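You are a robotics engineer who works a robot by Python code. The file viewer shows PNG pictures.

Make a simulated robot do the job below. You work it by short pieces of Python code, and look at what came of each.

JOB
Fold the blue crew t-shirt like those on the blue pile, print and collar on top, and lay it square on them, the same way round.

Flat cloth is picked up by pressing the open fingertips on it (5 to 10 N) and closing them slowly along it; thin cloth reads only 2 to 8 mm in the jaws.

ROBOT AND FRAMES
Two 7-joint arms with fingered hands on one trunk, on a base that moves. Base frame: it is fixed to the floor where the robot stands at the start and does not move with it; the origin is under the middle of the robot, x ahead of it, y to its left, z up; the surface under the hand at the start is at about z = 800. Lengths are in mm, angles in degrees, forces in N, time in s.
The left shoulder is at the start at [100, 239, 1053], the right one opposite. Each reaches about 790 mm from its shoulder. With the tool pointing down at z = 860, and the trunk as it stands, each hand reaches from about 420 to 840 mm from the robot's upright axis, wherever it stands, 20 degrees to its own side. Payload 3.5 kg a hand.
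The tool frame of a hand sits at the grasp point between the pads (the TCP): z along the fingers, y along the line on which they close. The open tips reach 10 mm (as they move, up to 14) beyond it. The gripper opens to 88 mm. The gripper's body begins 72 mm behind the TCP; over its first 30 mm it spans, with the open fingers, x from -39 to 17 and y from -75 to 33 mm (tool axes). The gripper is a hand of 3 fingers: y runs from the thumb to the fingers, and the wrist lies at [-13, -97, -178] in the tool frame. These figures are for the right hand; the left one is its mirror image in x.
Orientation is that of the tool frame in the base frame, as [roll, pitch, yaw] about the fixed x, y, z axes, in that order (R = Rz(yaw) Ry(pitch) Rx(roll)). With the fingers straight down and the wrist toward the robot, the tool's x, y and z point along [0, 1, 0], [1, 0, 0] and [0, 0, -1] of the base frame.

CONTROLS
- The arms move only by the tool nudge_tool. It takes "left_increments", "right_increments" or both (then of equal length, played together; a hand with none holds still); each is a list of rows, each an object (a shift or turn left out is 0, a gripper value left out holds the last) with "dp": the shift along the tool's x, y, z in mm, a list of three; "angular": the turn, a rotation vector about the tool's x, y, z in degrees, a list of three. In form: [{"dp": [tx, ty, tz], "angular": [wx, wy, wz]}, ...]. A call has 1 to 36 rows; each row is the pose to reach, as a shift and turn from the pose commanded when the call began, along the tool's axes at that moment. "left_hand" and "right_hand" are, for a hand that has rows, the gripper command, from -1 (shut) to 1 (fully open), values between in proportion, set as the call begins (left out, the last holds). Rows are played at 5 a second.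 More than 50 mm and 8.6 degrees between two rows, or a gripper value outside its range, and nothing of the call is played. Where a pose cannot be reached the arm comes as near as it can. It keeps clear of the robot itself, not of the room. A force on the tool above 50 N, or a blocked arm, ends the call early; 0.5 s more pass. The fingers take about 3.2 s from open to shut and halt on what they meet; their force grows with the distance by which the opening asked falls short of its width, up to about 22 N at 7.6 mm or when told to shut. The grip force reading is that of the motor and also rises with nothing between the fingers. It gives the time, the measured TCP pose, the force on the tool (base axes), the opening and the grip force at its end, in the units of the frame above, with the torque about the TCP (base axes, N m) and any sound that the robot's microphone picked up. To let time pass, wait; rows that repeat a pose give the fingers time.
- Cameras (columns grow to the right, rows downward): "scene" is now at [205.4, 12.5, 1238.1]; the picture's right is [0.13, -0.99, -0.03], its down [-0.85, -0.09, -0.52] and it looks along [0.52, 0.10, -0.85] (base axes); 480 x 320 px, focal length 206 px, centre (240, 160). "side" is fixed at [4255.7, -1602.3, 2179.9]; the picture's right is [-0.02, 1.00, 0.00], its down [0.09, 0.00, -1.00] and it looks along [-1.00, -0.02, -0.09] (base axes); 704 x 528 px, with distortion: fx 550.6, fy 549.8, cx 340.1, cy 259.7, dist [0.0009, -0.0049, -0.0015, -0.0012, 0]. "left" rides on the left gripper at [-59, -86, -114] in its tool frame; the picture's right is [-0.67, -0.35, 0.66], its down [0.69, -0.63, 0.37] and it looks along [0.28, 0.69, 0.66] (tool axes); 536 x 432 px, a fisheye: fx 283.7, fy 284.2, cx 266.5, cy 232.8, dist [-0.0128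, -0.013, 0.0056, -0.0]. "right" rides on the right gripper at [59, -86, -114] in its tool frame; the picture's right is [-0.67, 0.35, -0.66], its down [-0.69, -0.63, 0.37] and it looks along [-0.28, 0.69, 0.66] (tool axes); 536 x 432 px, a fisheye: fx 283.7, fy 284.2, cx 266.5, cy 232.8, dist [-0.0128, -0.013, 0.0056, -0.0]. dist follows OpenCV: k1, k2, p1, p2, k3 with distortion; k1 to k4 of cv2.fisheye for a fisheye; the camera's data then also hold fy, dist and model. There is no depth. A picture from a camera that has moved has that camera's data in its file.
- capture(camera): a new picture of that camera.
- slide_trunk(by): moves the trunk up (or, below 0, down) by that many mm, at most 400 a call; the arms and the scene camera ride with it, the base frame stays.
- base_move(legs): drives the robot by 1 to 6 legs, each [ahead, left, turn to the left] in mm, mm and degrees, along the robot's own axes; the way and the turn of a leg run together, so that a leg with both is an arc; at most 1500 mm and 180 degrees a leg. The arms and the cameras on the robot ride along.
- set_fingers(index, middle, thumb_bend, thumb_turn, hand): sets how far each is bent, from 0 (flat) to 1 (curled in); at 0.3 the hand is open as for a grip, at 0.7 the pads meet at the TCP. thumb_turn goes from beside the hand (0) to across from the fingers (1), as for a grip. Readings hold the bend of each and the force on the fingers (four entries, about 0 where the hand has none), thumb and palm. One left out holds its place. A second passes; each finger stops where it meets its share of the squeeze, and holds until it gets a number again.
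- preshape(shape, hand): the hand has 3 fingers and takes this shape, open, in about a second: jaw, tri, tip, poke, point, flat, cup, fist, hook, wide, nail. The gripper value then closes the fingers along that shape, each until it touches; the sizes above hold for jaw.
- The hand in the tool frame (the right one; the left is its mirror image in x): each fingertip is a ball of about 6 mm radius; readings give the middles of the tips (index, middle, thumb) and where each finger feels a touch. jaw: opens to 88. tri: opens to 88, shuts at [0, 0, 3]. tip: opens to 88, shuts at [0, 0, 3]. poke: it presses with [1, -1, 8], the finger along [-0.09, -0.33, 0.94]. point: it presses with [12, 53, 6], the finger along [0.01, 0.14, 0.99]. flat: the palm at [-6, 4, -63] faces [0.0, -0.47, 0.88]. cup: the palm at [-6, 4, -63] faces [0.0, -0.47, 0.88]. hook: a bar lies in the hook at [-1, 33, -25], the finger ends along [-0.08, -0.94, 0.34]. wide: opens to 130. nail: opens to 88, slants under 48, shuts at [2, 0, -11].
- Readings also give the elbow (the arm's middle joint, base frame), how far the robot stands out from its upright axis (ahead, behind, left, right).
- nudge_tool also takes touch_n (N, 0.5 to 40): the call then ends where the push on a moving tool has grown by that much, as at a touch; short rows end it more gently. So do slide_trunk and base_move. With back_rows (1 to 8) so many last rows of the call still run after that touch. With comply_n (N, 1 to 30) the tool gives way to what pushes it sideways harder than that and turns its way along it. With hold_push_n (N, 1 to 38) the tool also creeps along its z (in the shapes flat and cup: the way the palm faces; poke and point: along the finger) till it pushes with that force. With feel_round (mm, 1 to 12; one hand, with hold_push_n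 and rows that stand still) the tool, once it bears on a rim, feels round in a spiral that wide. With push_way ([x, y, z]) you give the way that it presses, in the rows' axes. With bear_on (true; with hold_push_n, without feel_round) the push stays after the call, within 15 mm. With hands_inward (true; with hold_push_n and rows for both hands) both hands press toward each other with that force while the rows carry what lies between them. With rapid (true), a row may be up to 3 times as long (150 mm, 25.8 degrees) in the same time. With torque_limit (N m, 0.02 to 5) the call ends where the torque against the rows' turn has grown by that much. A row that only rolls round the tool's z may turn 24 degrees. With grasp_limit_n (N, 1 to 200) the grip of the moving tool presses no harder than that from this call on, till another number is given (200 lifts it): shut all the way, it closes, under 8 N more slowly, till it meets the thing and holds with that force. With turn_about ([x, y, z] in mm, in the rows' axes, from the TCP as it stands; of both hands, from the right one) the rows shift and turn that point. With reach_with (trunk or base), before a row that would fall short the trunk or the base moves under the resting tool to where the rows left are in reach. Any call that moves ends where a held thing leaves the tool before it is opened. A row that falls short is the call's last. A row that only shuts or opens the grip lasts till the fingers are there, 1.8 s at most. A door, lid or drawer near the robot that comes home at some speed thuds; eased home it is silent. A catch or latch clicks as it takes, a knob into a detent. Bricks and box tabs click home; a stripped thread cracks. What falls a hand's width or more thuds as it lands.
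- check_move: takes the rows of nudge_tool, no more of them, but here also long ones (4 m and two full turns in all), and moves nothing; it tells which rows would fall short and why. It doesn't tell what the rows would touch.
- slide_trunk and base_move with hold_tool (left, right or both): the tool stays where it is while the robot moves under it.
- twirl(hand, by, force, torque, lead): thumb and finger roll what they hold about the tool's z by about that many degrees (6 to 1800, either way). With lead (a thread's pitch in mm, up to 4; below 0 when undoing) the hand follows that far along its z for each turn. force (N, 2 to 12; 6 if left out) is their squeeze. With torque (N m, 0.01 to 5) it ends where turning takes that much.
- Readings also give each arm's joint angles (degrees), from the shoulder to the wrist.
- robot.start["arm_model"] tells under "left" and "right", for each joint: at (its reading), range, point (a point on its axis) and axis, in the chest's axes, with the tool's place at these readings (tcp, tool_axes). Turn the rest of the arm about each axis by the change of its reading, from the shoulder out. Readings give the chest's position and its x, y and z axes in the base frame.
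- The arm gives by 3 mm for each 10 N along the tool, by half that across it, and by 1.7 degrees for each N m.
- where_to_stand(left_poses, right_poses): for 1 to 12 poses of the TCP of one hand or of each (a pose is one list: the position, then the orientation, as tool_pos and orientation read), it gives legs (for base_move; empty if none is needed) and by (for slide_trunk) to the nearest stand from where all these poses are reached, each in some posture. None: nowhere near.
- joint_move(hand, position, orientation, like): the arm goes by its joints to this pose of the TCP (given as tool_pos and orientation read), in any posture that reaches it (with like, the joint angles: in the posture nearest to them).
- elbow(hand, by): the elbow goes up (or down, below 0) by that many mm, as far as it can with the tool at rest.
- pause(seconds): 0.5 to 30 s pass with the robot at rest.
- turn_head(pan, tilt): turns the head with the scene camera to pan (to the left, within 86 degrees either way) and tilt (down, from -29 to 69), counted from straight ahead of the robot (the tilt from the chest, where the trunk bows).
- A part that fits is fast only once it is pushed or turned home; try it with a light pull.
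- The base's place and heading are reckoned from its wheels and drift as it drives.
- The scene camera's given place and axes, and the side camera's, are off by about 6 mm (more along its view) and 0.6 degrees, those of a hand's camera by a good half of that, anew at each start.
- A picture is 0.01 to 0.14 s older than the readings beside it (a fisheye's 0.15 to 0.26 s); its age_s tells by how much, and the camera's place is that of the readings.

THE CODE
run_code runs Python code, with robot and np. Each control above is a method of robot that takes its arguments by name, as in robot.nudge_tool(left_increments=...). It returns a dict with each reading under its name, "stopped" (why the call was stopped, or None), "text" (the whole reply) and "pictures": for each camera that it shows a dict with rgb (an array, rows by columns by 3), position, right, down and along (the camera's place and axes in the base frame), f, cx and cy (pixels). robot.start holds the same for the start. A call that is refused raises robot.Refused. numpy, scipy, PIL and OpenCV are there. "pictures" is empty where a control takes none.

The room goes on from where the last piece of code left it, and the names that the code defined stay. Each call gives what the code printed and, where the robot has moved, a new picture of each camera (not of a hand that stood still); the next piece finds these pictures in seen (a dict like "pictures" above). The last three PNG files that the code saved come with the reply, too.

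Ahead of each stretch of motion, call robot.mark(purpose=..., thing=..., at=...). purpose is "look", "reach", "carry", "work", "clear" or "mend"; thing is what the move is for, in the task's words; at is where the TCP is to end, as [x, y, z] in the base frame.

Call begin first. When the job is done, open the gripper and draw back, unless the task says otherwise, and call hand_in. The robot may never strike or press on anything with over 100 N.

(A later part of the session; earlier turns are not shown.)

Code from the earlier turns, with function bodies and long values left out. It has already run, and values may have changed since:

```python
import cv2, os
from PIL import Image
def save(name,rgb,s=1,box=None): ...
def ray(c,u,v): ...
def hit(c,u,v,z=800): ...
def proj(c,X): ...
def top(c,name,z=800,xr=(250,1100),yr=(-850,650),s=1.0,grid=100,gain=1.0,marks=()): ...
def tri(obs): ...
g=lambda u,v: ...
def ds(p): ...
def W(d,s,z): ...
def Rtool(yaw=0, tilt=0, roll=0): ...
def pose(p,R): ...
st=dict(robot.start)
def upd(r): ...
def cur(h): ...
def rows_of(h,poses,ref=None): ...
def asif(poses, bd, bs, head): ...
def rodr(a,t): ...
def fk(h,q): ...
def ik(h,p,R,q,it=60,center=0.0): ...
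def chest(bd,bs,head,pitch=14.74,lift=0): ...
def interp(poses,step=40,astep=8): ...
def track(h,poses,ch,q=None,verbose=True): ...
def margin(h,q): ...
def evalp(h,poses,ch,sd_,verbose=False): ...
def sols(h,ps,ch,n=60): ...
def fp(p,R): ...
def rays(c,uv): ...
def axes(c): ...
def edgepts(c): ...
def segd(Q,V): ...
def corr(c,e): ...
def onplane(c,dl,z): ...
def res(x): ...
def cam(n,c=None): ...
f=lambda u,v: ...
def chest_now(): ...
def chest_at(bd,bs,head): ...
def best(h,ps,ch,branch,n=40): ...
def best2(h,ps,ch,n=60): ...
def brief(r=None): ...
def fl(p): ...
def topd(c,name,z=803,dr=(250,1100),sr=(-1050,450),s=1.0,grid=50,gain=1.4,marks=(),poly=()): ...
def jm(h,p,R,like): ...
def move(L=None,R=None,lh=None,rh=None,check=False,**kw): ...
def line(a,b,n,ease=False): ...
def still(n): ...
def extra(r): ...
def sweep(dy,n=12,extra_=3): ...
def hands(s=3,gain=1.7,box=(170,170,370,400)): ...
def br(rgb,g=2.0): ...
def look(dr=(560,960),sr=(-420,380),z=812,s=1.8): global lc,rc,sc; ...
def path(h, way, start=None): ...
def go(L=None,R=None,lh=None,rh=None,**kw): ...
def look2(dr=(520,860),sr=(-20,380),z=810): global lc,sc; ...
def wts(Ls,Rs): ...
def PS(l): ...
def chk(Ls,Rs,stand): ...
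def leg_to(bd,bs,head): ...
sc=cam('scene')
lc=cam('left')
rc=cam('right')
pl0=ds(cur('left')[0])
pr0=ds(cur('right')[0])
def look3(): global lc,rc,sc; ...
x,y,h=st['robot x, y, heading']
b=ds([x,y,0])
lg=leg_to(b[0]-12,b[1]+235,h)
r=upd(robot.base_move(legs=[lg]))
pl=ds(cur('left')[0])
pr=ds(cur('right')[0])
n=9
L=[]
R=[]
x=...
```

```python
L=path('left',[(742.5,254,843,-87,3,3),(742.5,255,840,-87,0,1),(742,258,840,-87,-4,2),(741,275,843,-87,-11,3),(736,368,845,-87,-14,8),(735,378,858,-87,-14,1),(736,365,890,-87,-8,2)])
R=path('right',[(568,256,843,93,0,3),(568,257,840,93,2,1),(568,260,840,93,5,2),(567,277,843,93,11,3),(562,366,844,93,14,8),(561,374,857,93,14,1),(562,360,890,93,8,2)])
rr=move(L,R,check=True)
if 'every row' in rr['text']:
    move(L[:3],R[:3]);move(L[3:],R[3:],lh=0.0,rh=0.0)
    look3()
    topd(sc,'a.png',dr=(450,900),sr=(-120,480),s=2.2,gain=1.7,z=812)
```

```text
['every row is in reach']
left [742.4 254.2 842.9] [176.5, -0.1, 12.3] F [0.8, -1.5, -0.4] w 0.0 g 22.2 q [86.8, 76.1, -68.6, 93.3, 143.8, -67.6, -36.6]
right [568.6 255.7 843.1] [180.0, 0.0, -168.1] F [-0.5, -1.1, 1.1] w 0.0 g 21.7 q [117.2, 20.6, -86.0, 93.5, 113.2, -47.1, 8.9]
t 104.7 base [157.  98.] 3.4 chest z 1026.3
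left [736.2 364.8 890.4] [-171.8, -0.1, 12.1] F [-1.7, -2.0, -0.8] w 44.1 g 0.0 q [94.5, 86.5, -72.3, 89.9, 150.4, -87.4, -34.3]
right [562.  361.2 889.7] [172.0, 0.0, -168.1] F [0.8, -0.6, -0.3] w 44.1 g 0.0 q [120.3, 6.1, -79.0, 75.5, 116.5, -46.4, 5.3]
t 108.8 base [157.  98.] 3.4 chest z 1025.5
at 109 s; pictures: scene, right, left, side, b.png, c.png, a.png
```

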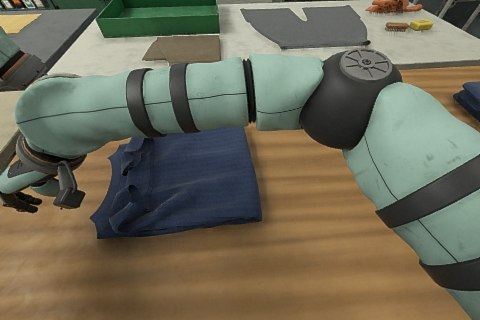

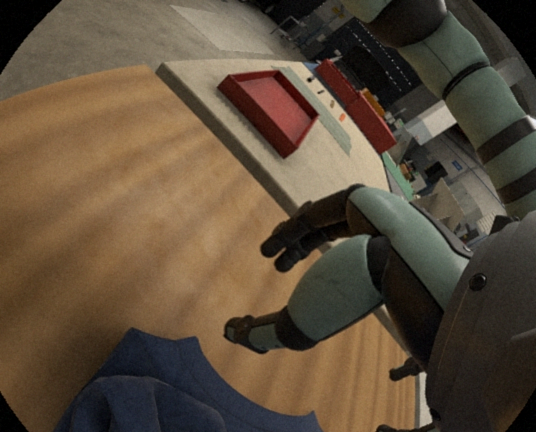

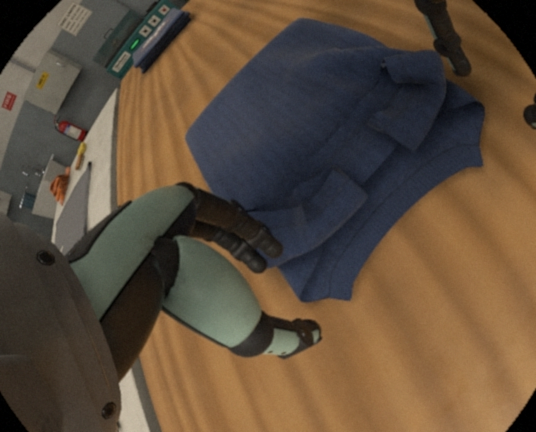

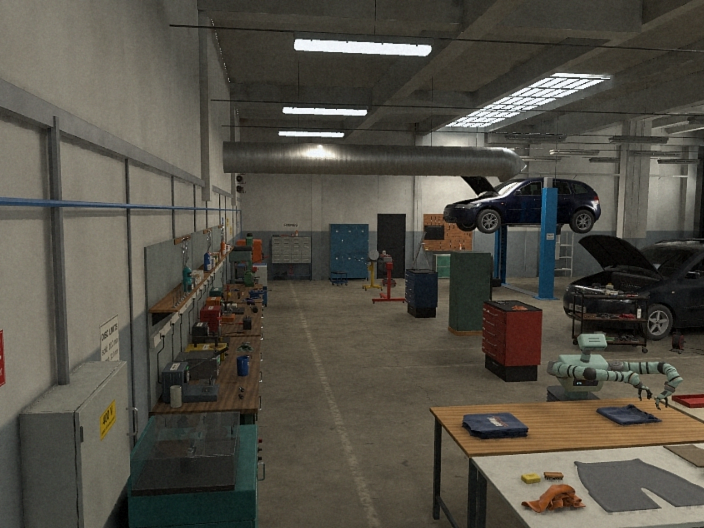

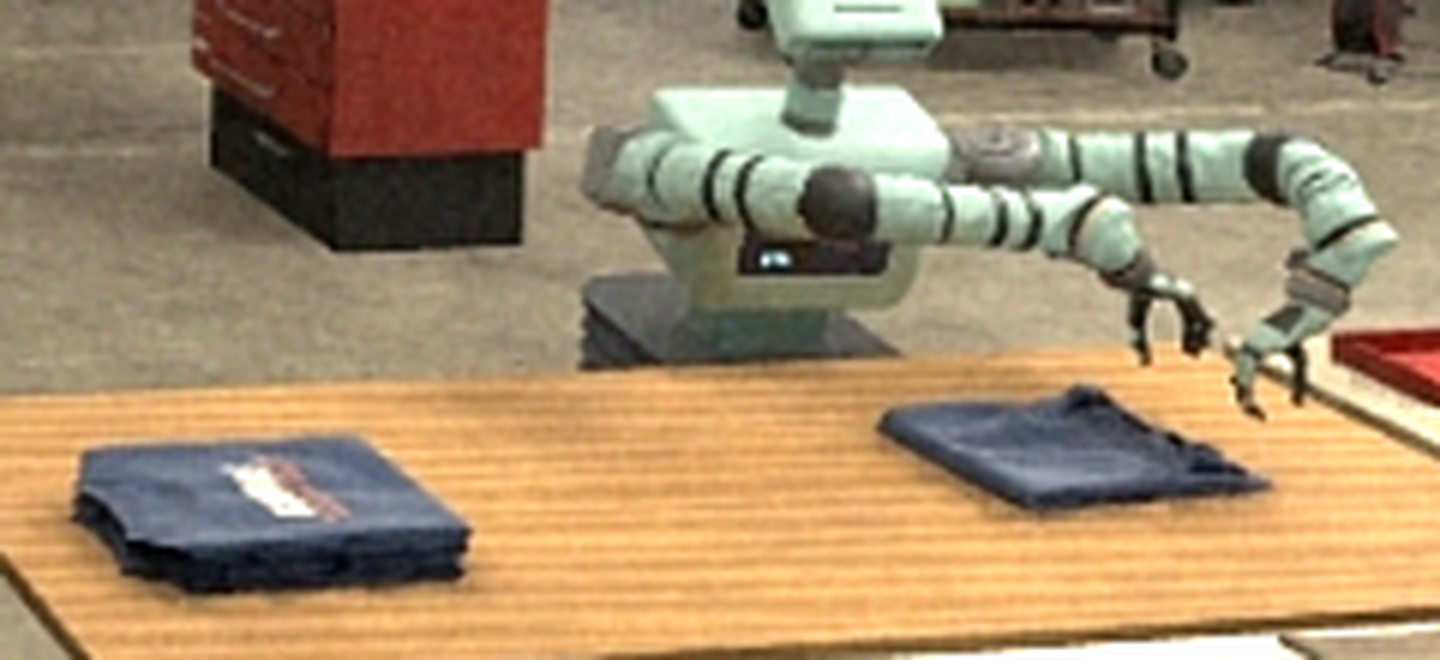

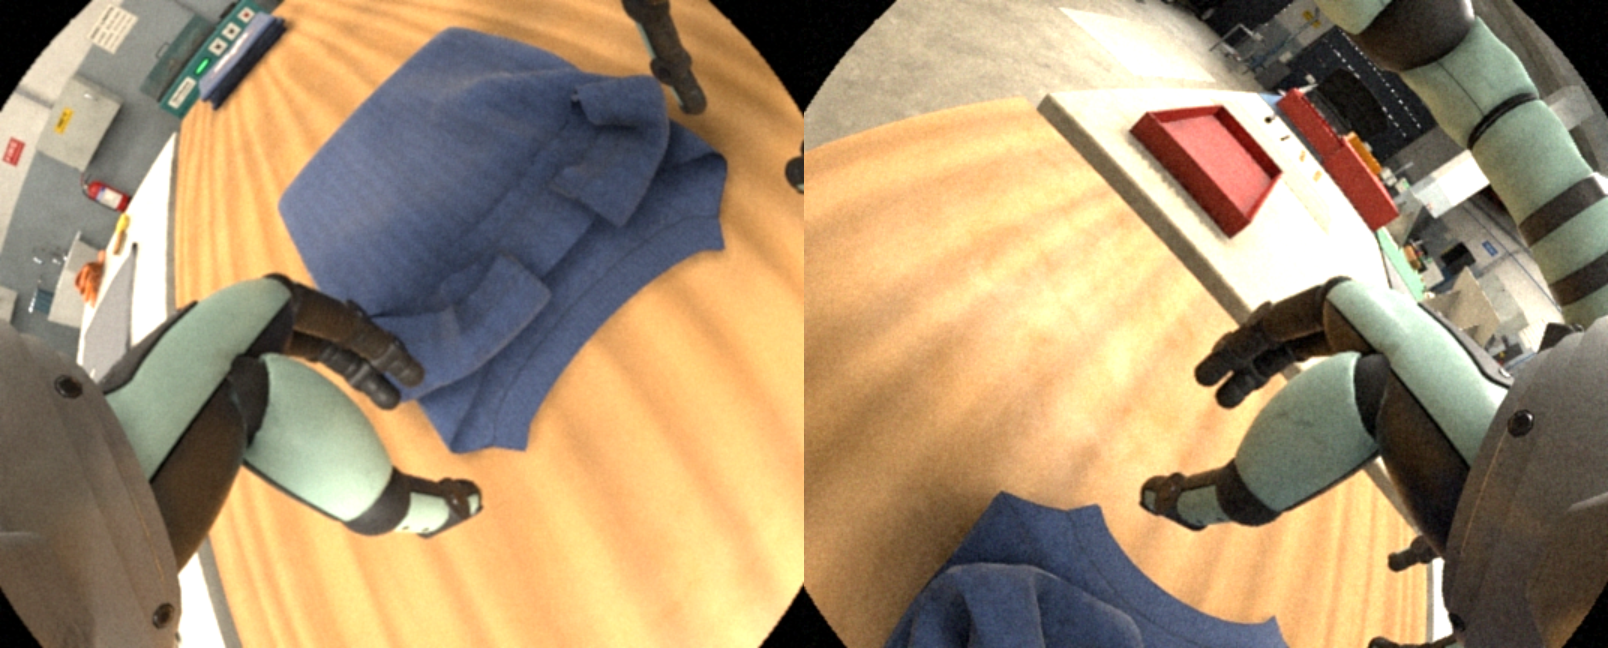

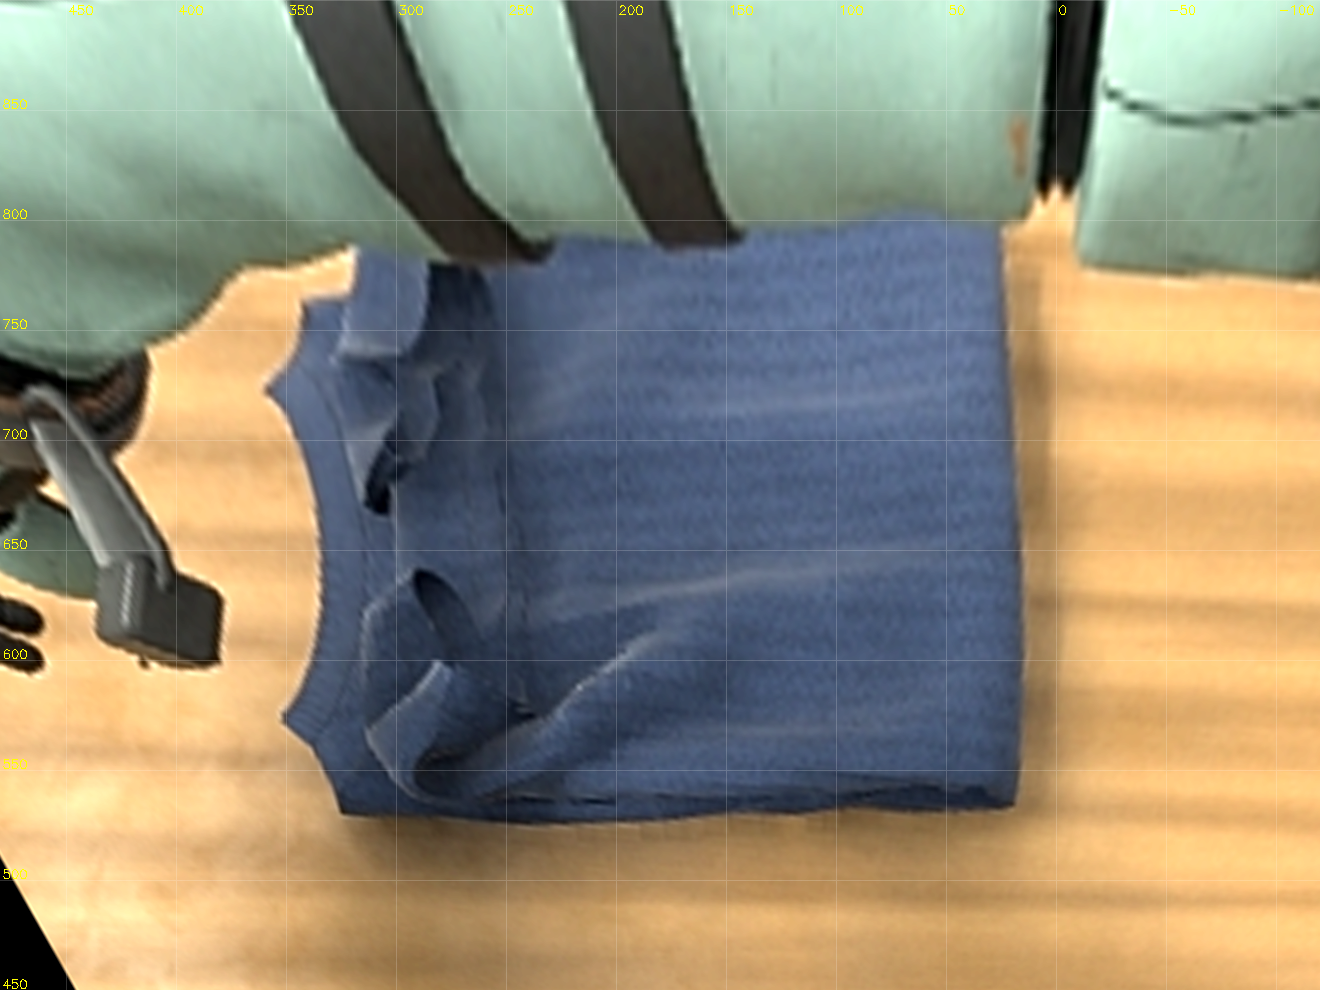

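```python
rows_=[]
for z in (815,830):
    rows_.append(np.hstack([topd(c,None,dr=(500,820),sr=(160,380),s=2.6,gain=2.2,z=z,grid=20) for c in (sc,lc)]))
Image.fromarray(np.hstack(rows_)).save('a.png')
save('b.png',br(lc['rgb'],2.2),5,(210,30,500,320))
save('c.png',br(sc['rgb'],2.2),10,(80,125,200,245))
```

```text
at 109 s; pictures: b.png, c.png
```

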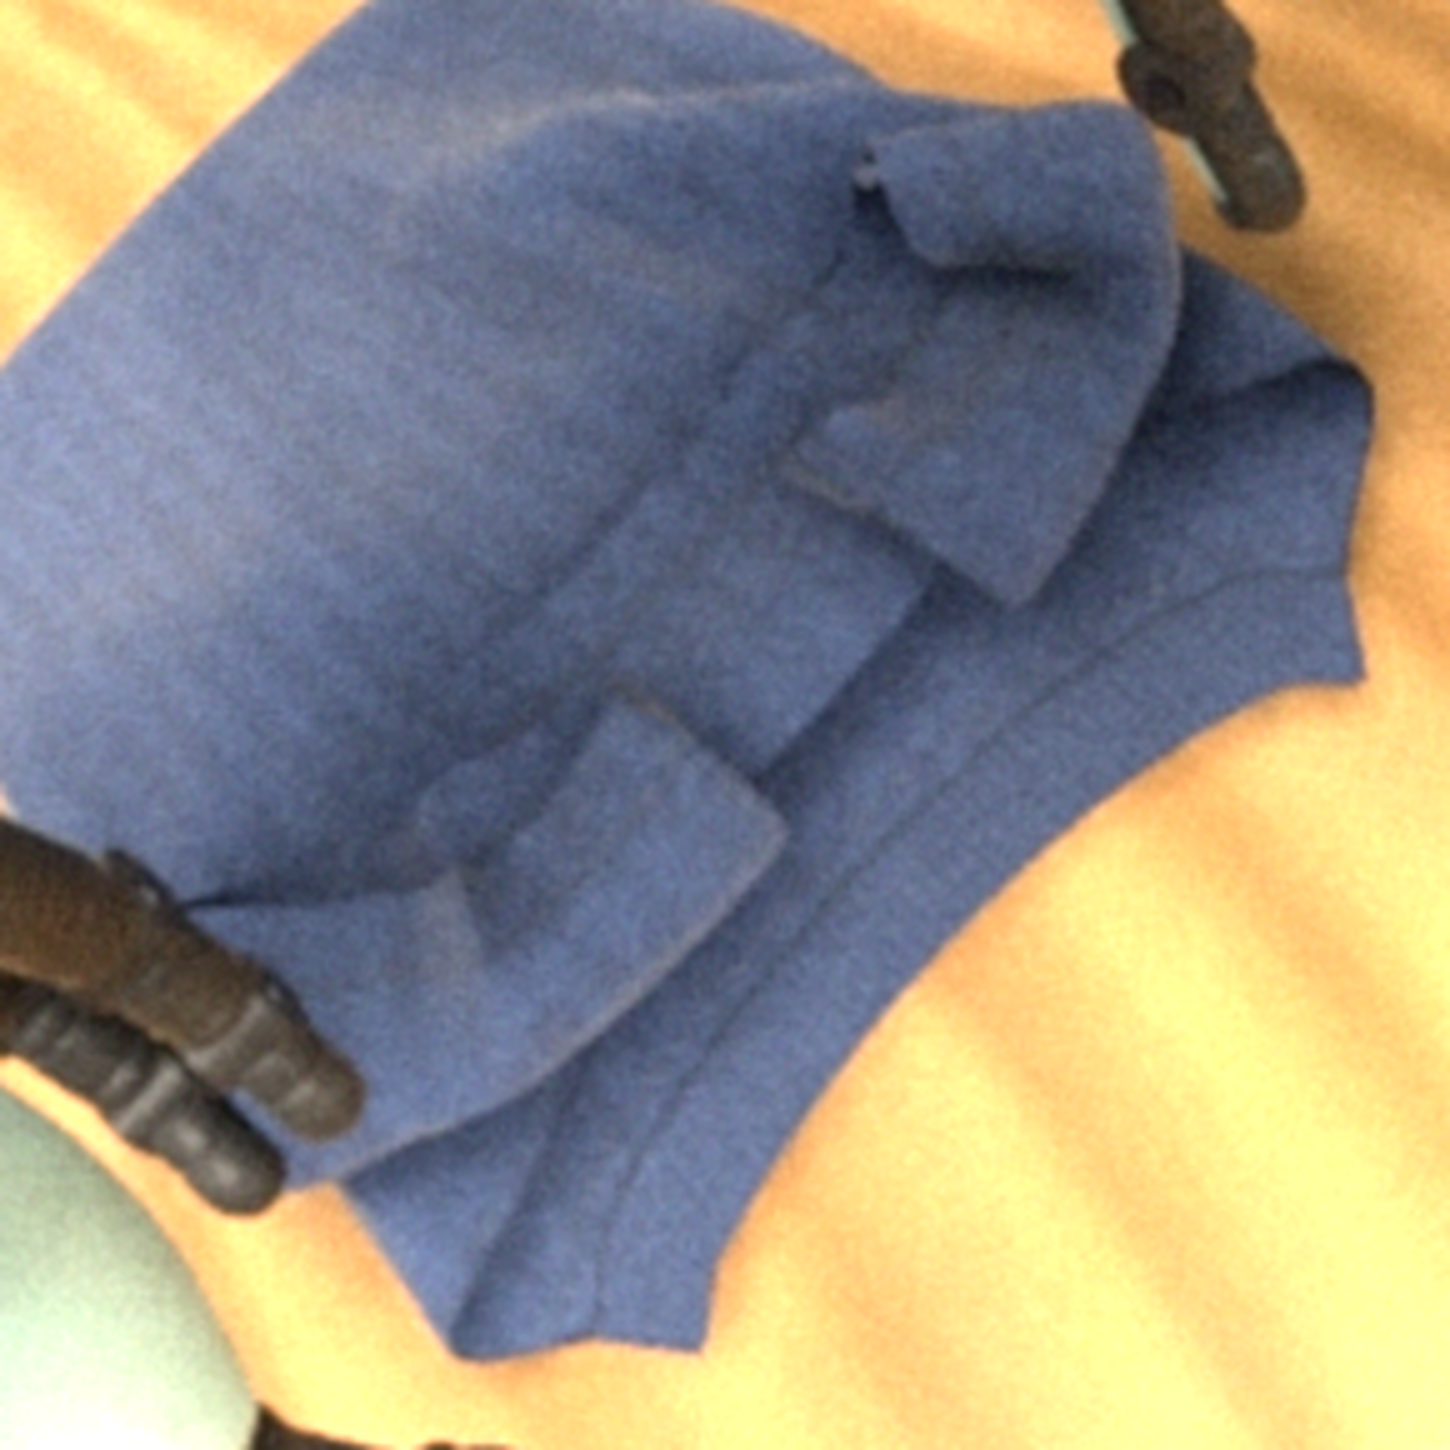

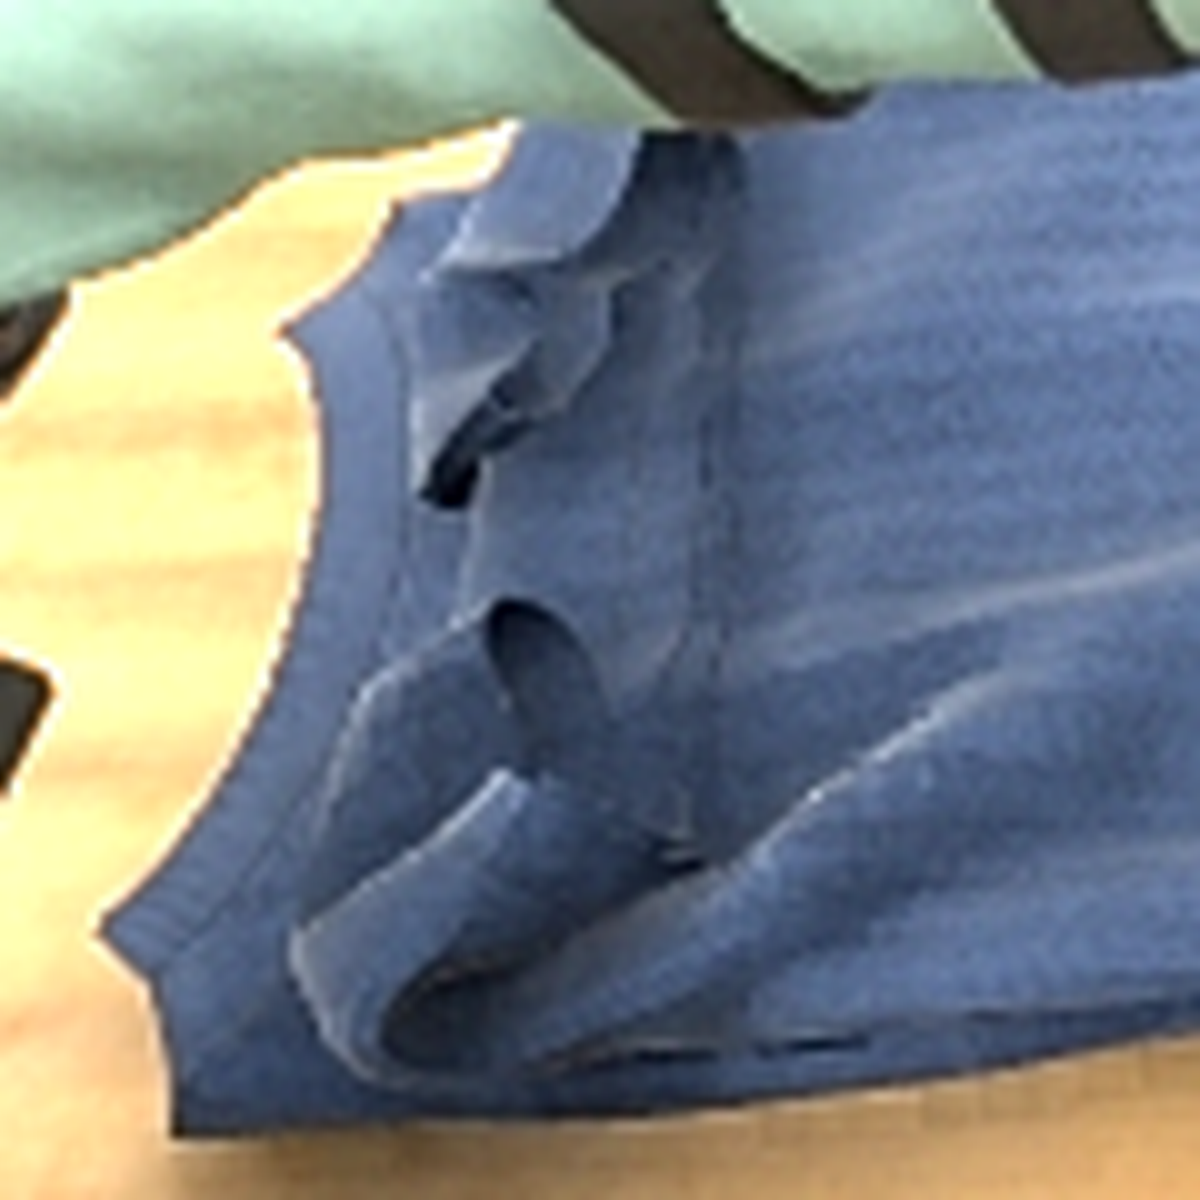

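```python
fL=lambda u,v:(210+u/5-.5,30+v/5-.5); fS=lambda u,v:(80+u/10-.5,125+v/10-.5)
for n,a,b in [('collar near',(1365,680),(98,932)),('collar far',(703,1350),(278,332)),('sh far',(455,1350),(395,205)),('sh near',(1370,390),(175,1135)),
  ('near flap crease end',(1015,600),(490,620)),('near flap corner',(790,462),(610,720)),('far flap crease end',(785,835),(425,495)),('far flap corner',(620,695),(565,405)),('near tuck',(935,262),(510,772)),('near hem corner',(868,165),(690,858)),('far tuck',(455,875),(570,255))]:
    X,e=tri([(lc,*fL(*a)),(sc,*fS(*b))]);print(n,ds(X).round(),e)
for z in (812,820,828):
    print(z,'hem edge mid',ds(hit(lc,*fL(620,510),z)).round(),ds(hit(sc,*fS(718,600),z)).round(),'crease',ds(hit(lc,*fL(850,670),z)).round(),ds(hit(sc,*fS(468,560),z)).round())
```

```text
collar near [577. 361. 800.] [[-2.0, 0.2], [-0.9, 0.7]]
collar far [730. 370. 799.] [[-3.1, 0.2], [-0.6, 0.9]]
sh far [764. 346. 806.] [[-2.2, 0.2], [-0.3, 0.7]]
sh near [532. 330. 806.] [[-1.6, 0.3], [-0.9, 0.7]]
near flap crease end [623. 302. 811.] [[-19.4, 1.0], [-6.1, 6.2]]
near flap corner [614. 262. 809.] [[3.5, -0.5], [1.0, -1.4]]
far flap crease end [669. 315. 811.] [[-3.2, 0.3], [-0.7, 1.0]]
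far flap corner [676. 281. 827.] [[-6.7, 0.6], [-1.3, 2.3]]
near tuck [581. 269. 838.] [[-5.3, 0.8], [-1.9, 2.1]]
near hem corner [564. 234. 830.] [[-3.6, 0.6], [-1.3, 1.7]]
far tuck [717. 287. 829.] [[-7.4, 0.6], [-1.1, 2.5]]
812 hem edge mid [646. 242. 812.] [636. 244. 812.] crease [640. 303. 812.] [652. 300. 812.]
820 hem edge mid [647. 249. 820.] [631. 240. 820.] crease [641. 308. 820.] [647. 295. 820.]
828 hem edge mid [648. 257. 828.] [626. 237. 828.] crease [642. 313. 828.] [641. 291. 828.]
at 109 s; pictures: none, as the robot has not moved
```

View /workdir/runs/start0/a.png

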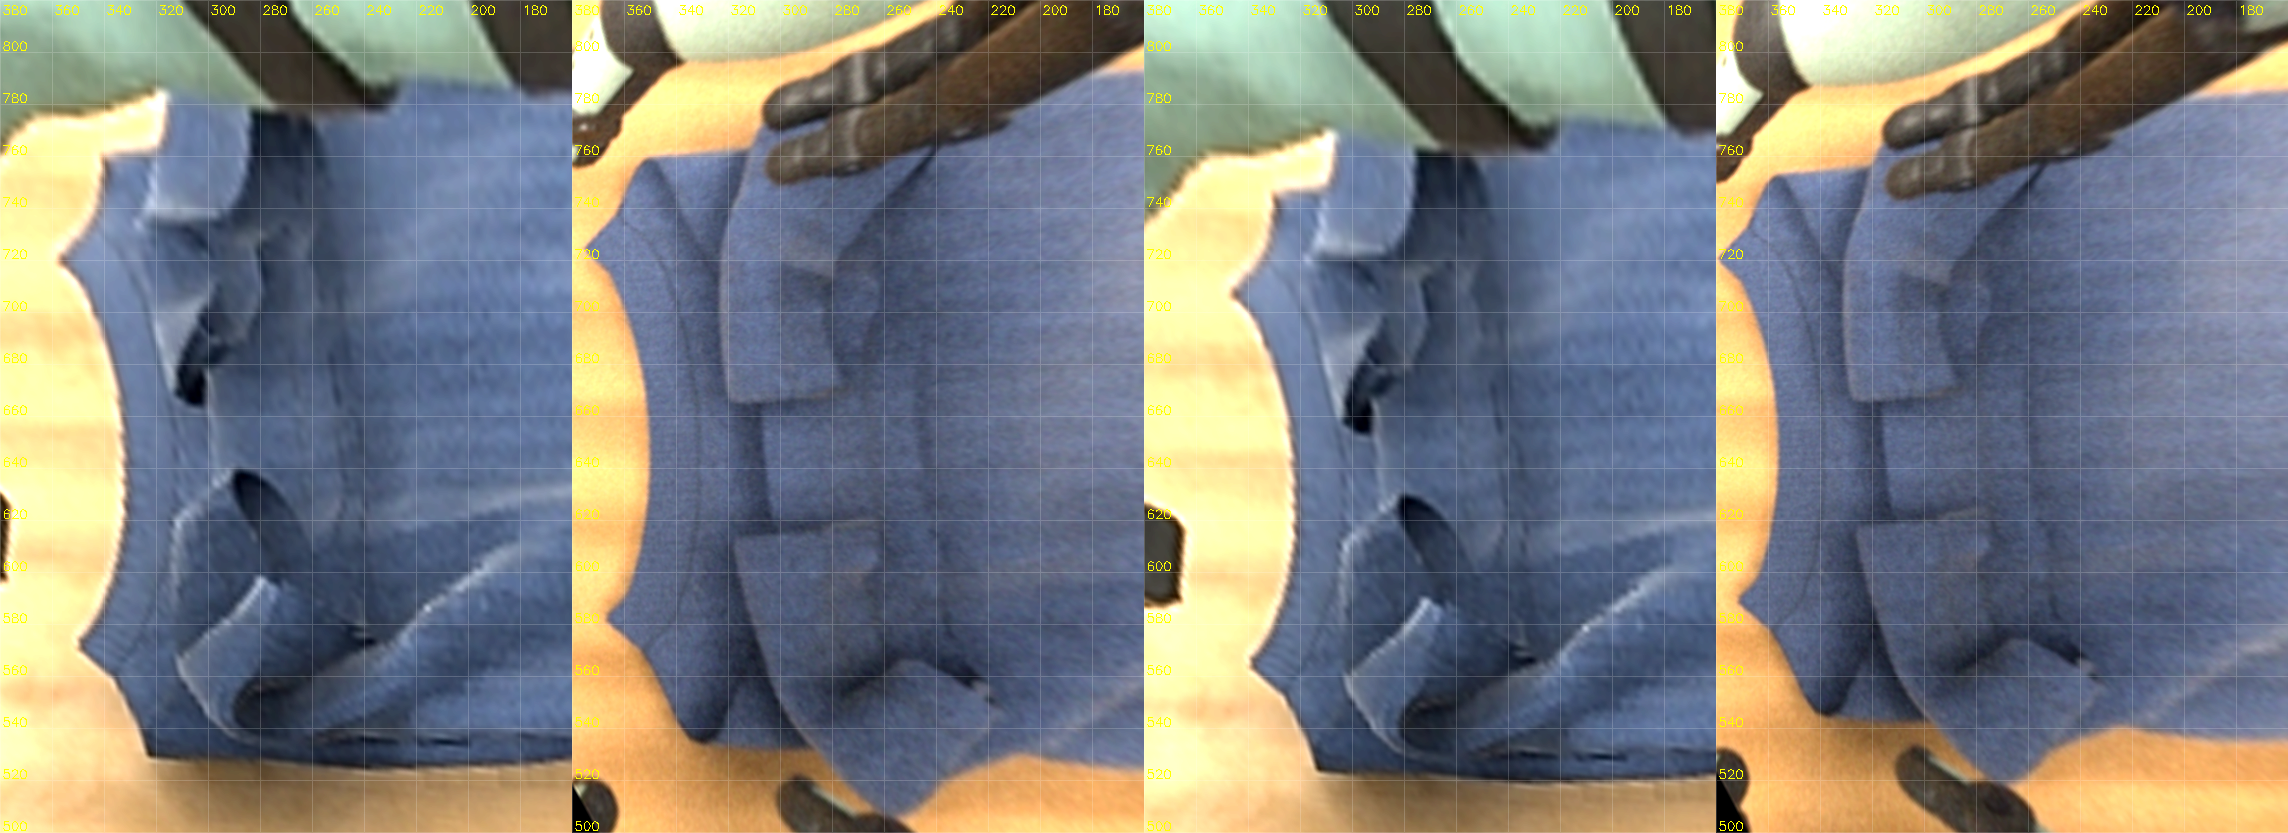

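```python
robot.mark(purpose='mend',thing='brush the turned-back hem flat',at=fl(W(738,385,850).round()))
L=path('left',[(744,270,880,-87,-14,3),(746,238,862,-87,-14,2),(746,238,832,-87,-14,2),(742,310,831,-87,-14,6),(738,382,831,-87,-14,6),(737,389,846,-87,-14,1),(738,368,885,-87,-8,2)])
R=path('right',[(564,268,880,93,14,3),(565,232,862,93,14,2),(565,232,831,93,14,2),(563,304,830,93,14,6),(560,374,830,93,14,6),(560,380,845,93,14,1),(561,358,885,93,8,2)])
if go(L,R):
    look3()
    topd(sc,'a.png',dr=(450,900),sr=(-120,480),s=2.2,gain=1.7,z=812)
```

```text
['every row is in reach']
left [738.7 367.7 885.1] [-172.0, 0.3, 12.0] F [-0.5, -1.3, -1.2] w 44.1 g 0.0 q [93.4, 86.0, -71.8, 88.7, 150.7, -87.6, -35.3]
right [561.  358.  885.3] [171.9, -0.2, -167.8] F [0.6, 0.3, -0.3] w 44.1 g 0.1 q [118.0, 6.2, -77.3, 76.3, 114.2, -48.0, 6.2]
t 113.7 base [157.  98.] 3.4 chest z 1025.7
at 114 s; pictures: scene, right, left, side, b.png, c.png, a.png
```

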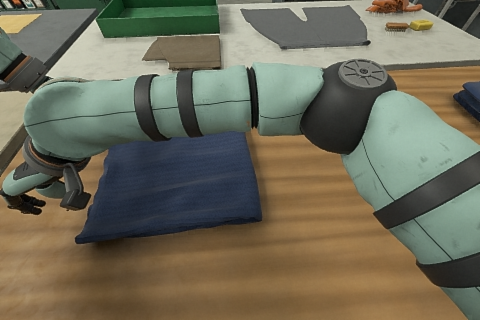

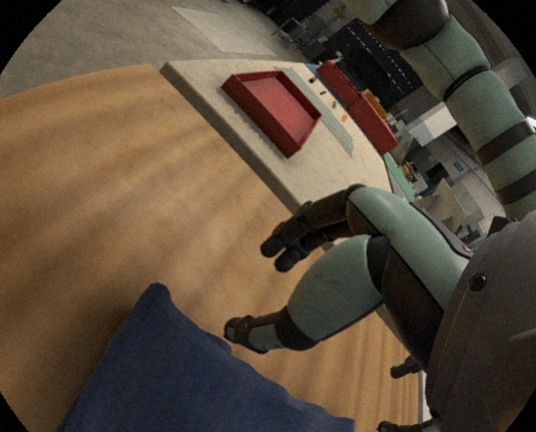

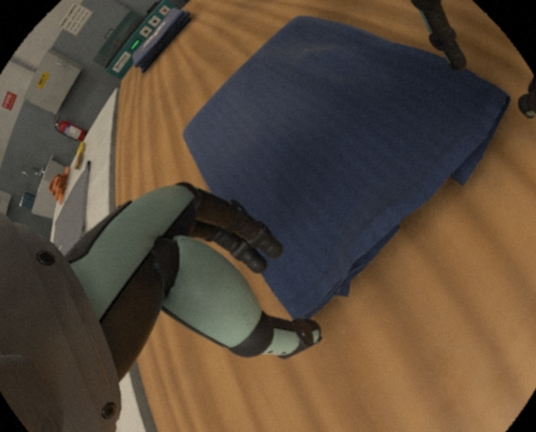

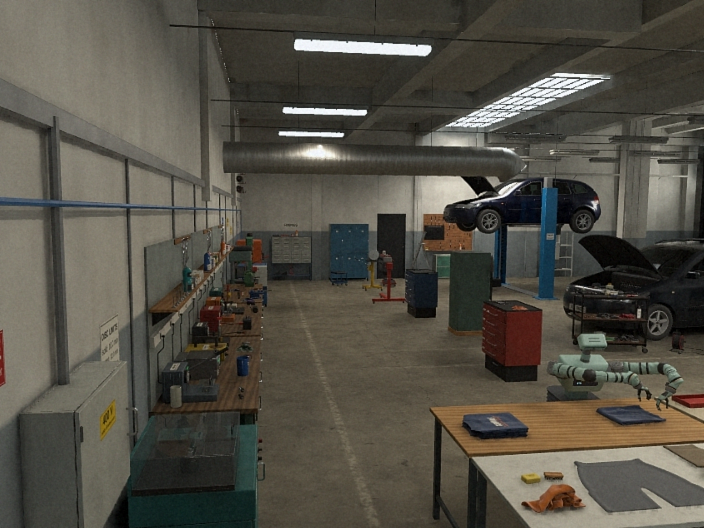

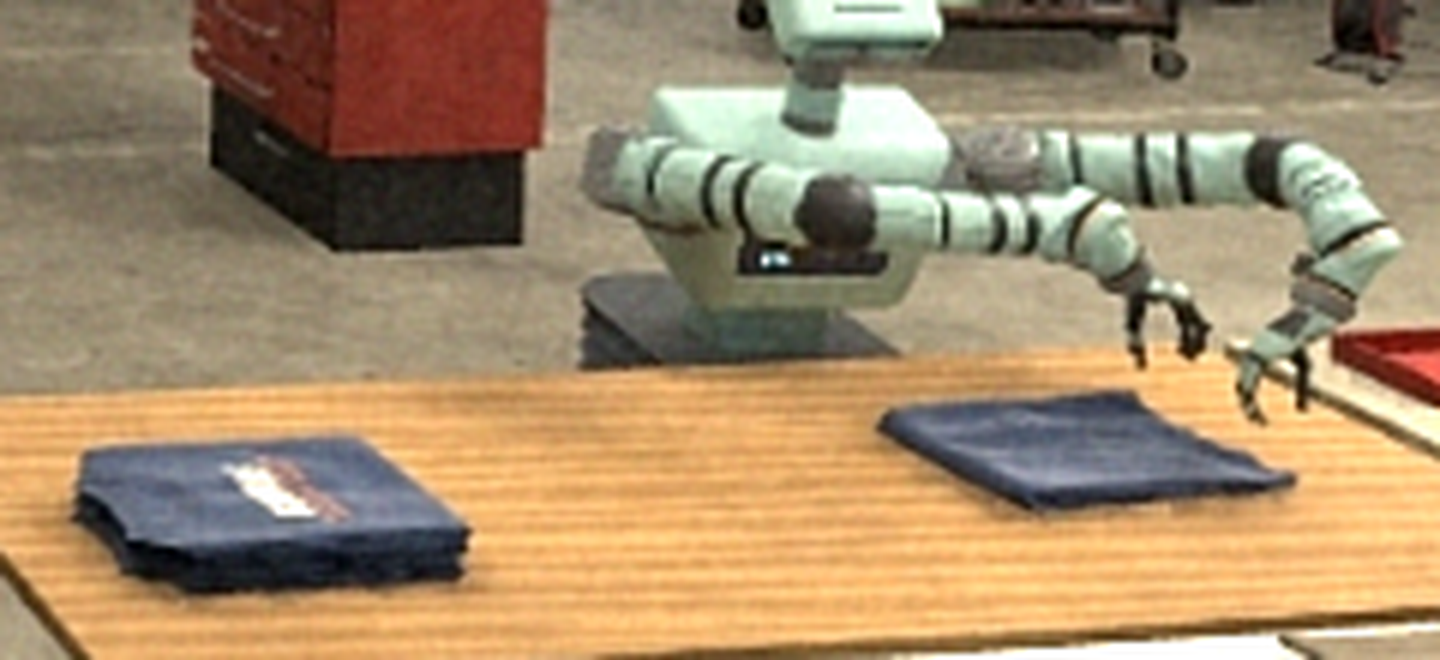

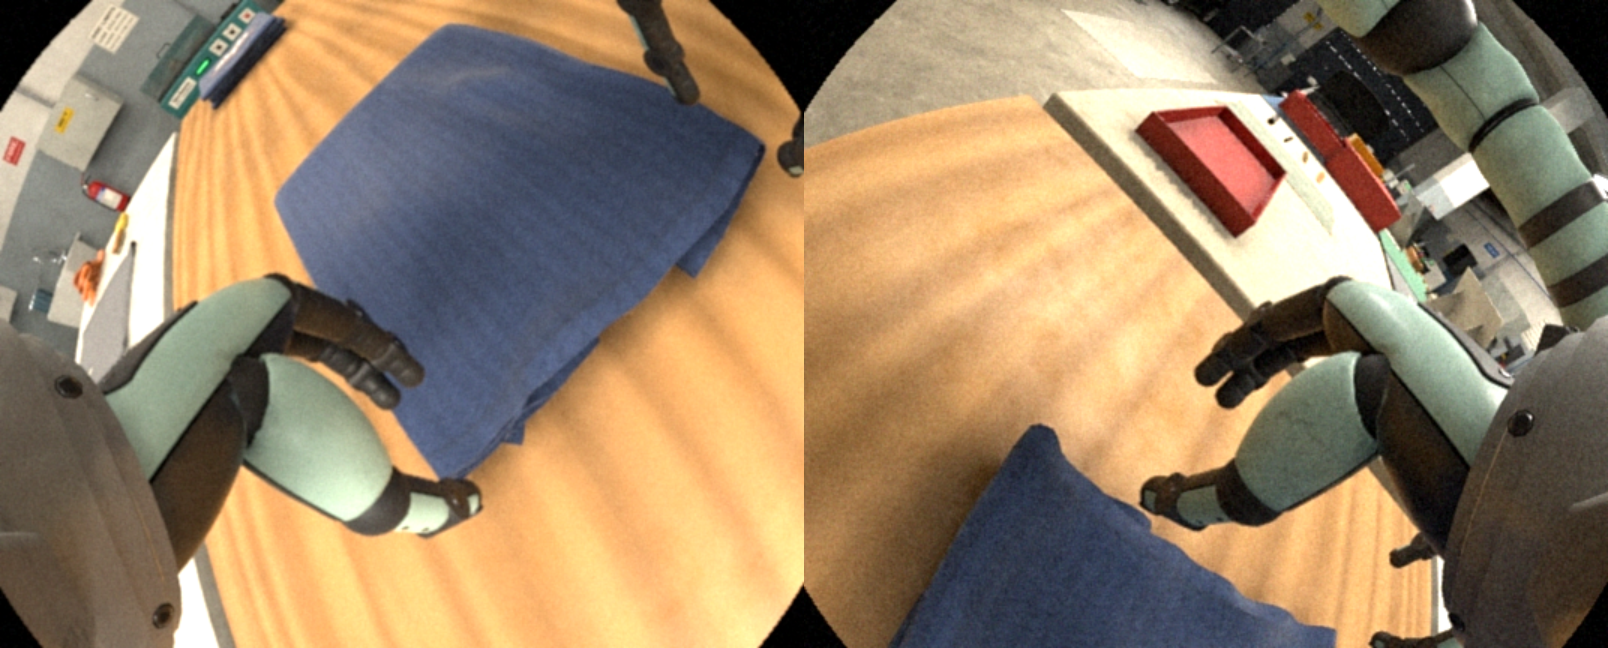

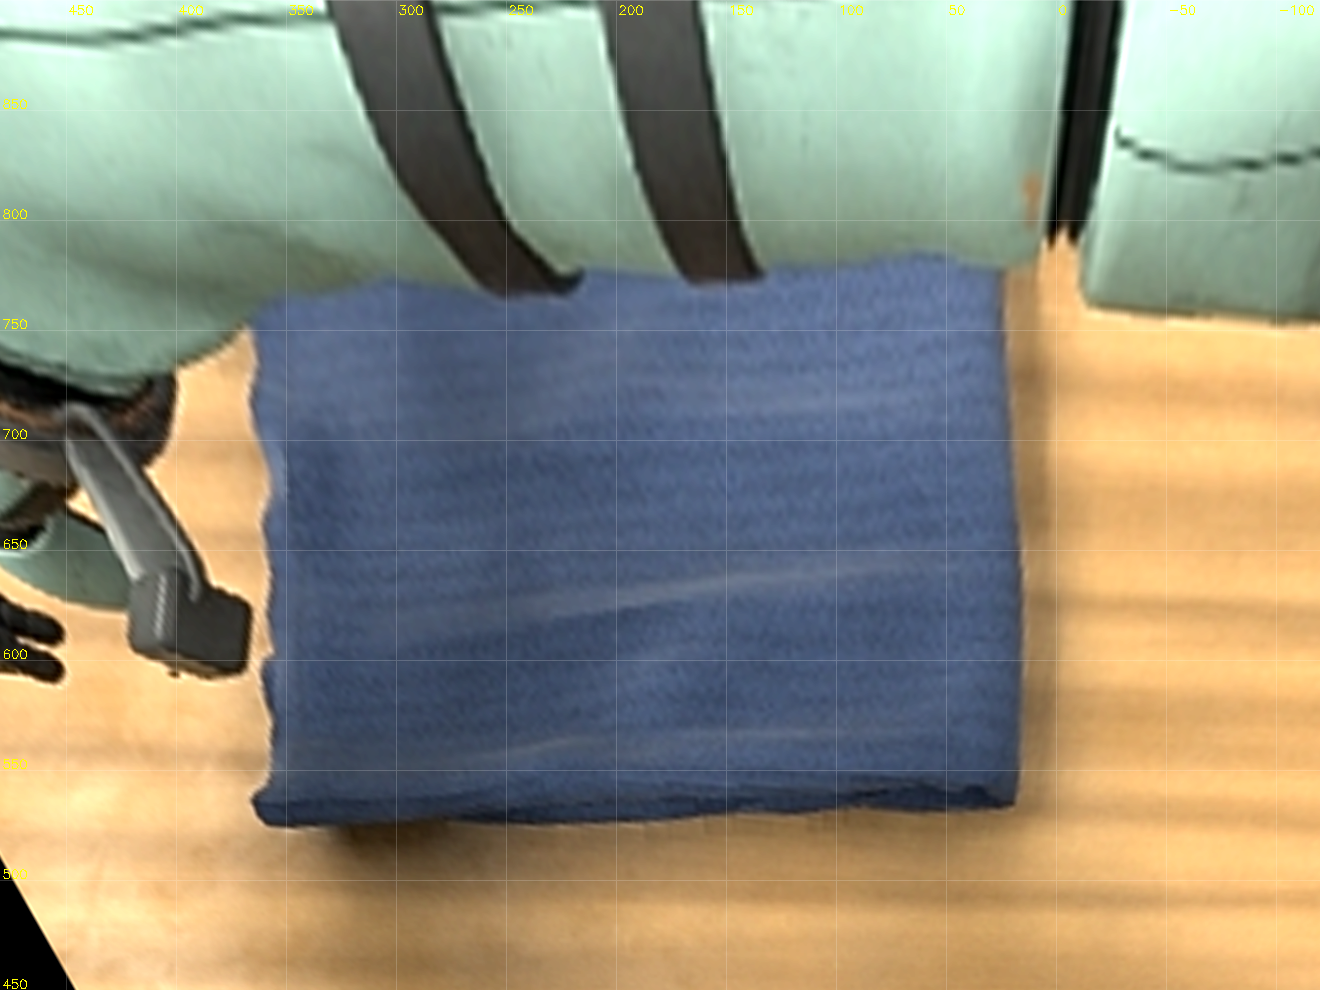

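```python
robot.mark(purpose='reach',thing='fold end of the folded blue t-shirt',at=fl(W(752,42,818).round()))
L=line(cur('left'),(W(752,44,866),Rtool(-88,-8)),10,True)
R=line(cur('right'),(W(582,36,866),Rtool(92,8)),10,True)
if go(L,R):
    sc=cam('scene');lc=cam('left');rc=cam('right')
    Image.fromarray(np.hstack([topd(c,None,dr=(500,840),sr=(-50,150),s=2.5,gain=1.9,z=814,grid=25) for c in (sc,lc,rc)])).save('a.png')
    topd(sc,'b.png',dr=(450,900),sr=(-120,480),s=2.2,gain=1.7,z=814)
```

```text
['every row is in reach']
left [752.6  43.3 865.9] [-171.8, 0.0, 11.5] F [-0.3, -2.1, -1.7] w 44.1 g 0.1 q [108.4, 41.9, -79.2, 76.0, 131.0, -72.7, -8.3]
right [583.   34.6 867. ] [172.1, 0.2, -168.9] F [0.7, -0.5, 1.0] w 44.1 g 0.1 q [98.1, 63.6, -73.9, 120.2, 125.8, -51.0, -15.0]
t 116.9 base [157.  98.] 3.4 chest z 1025.1
at 117 s; pictures: scene, right, left, side, a.png, b.png
```

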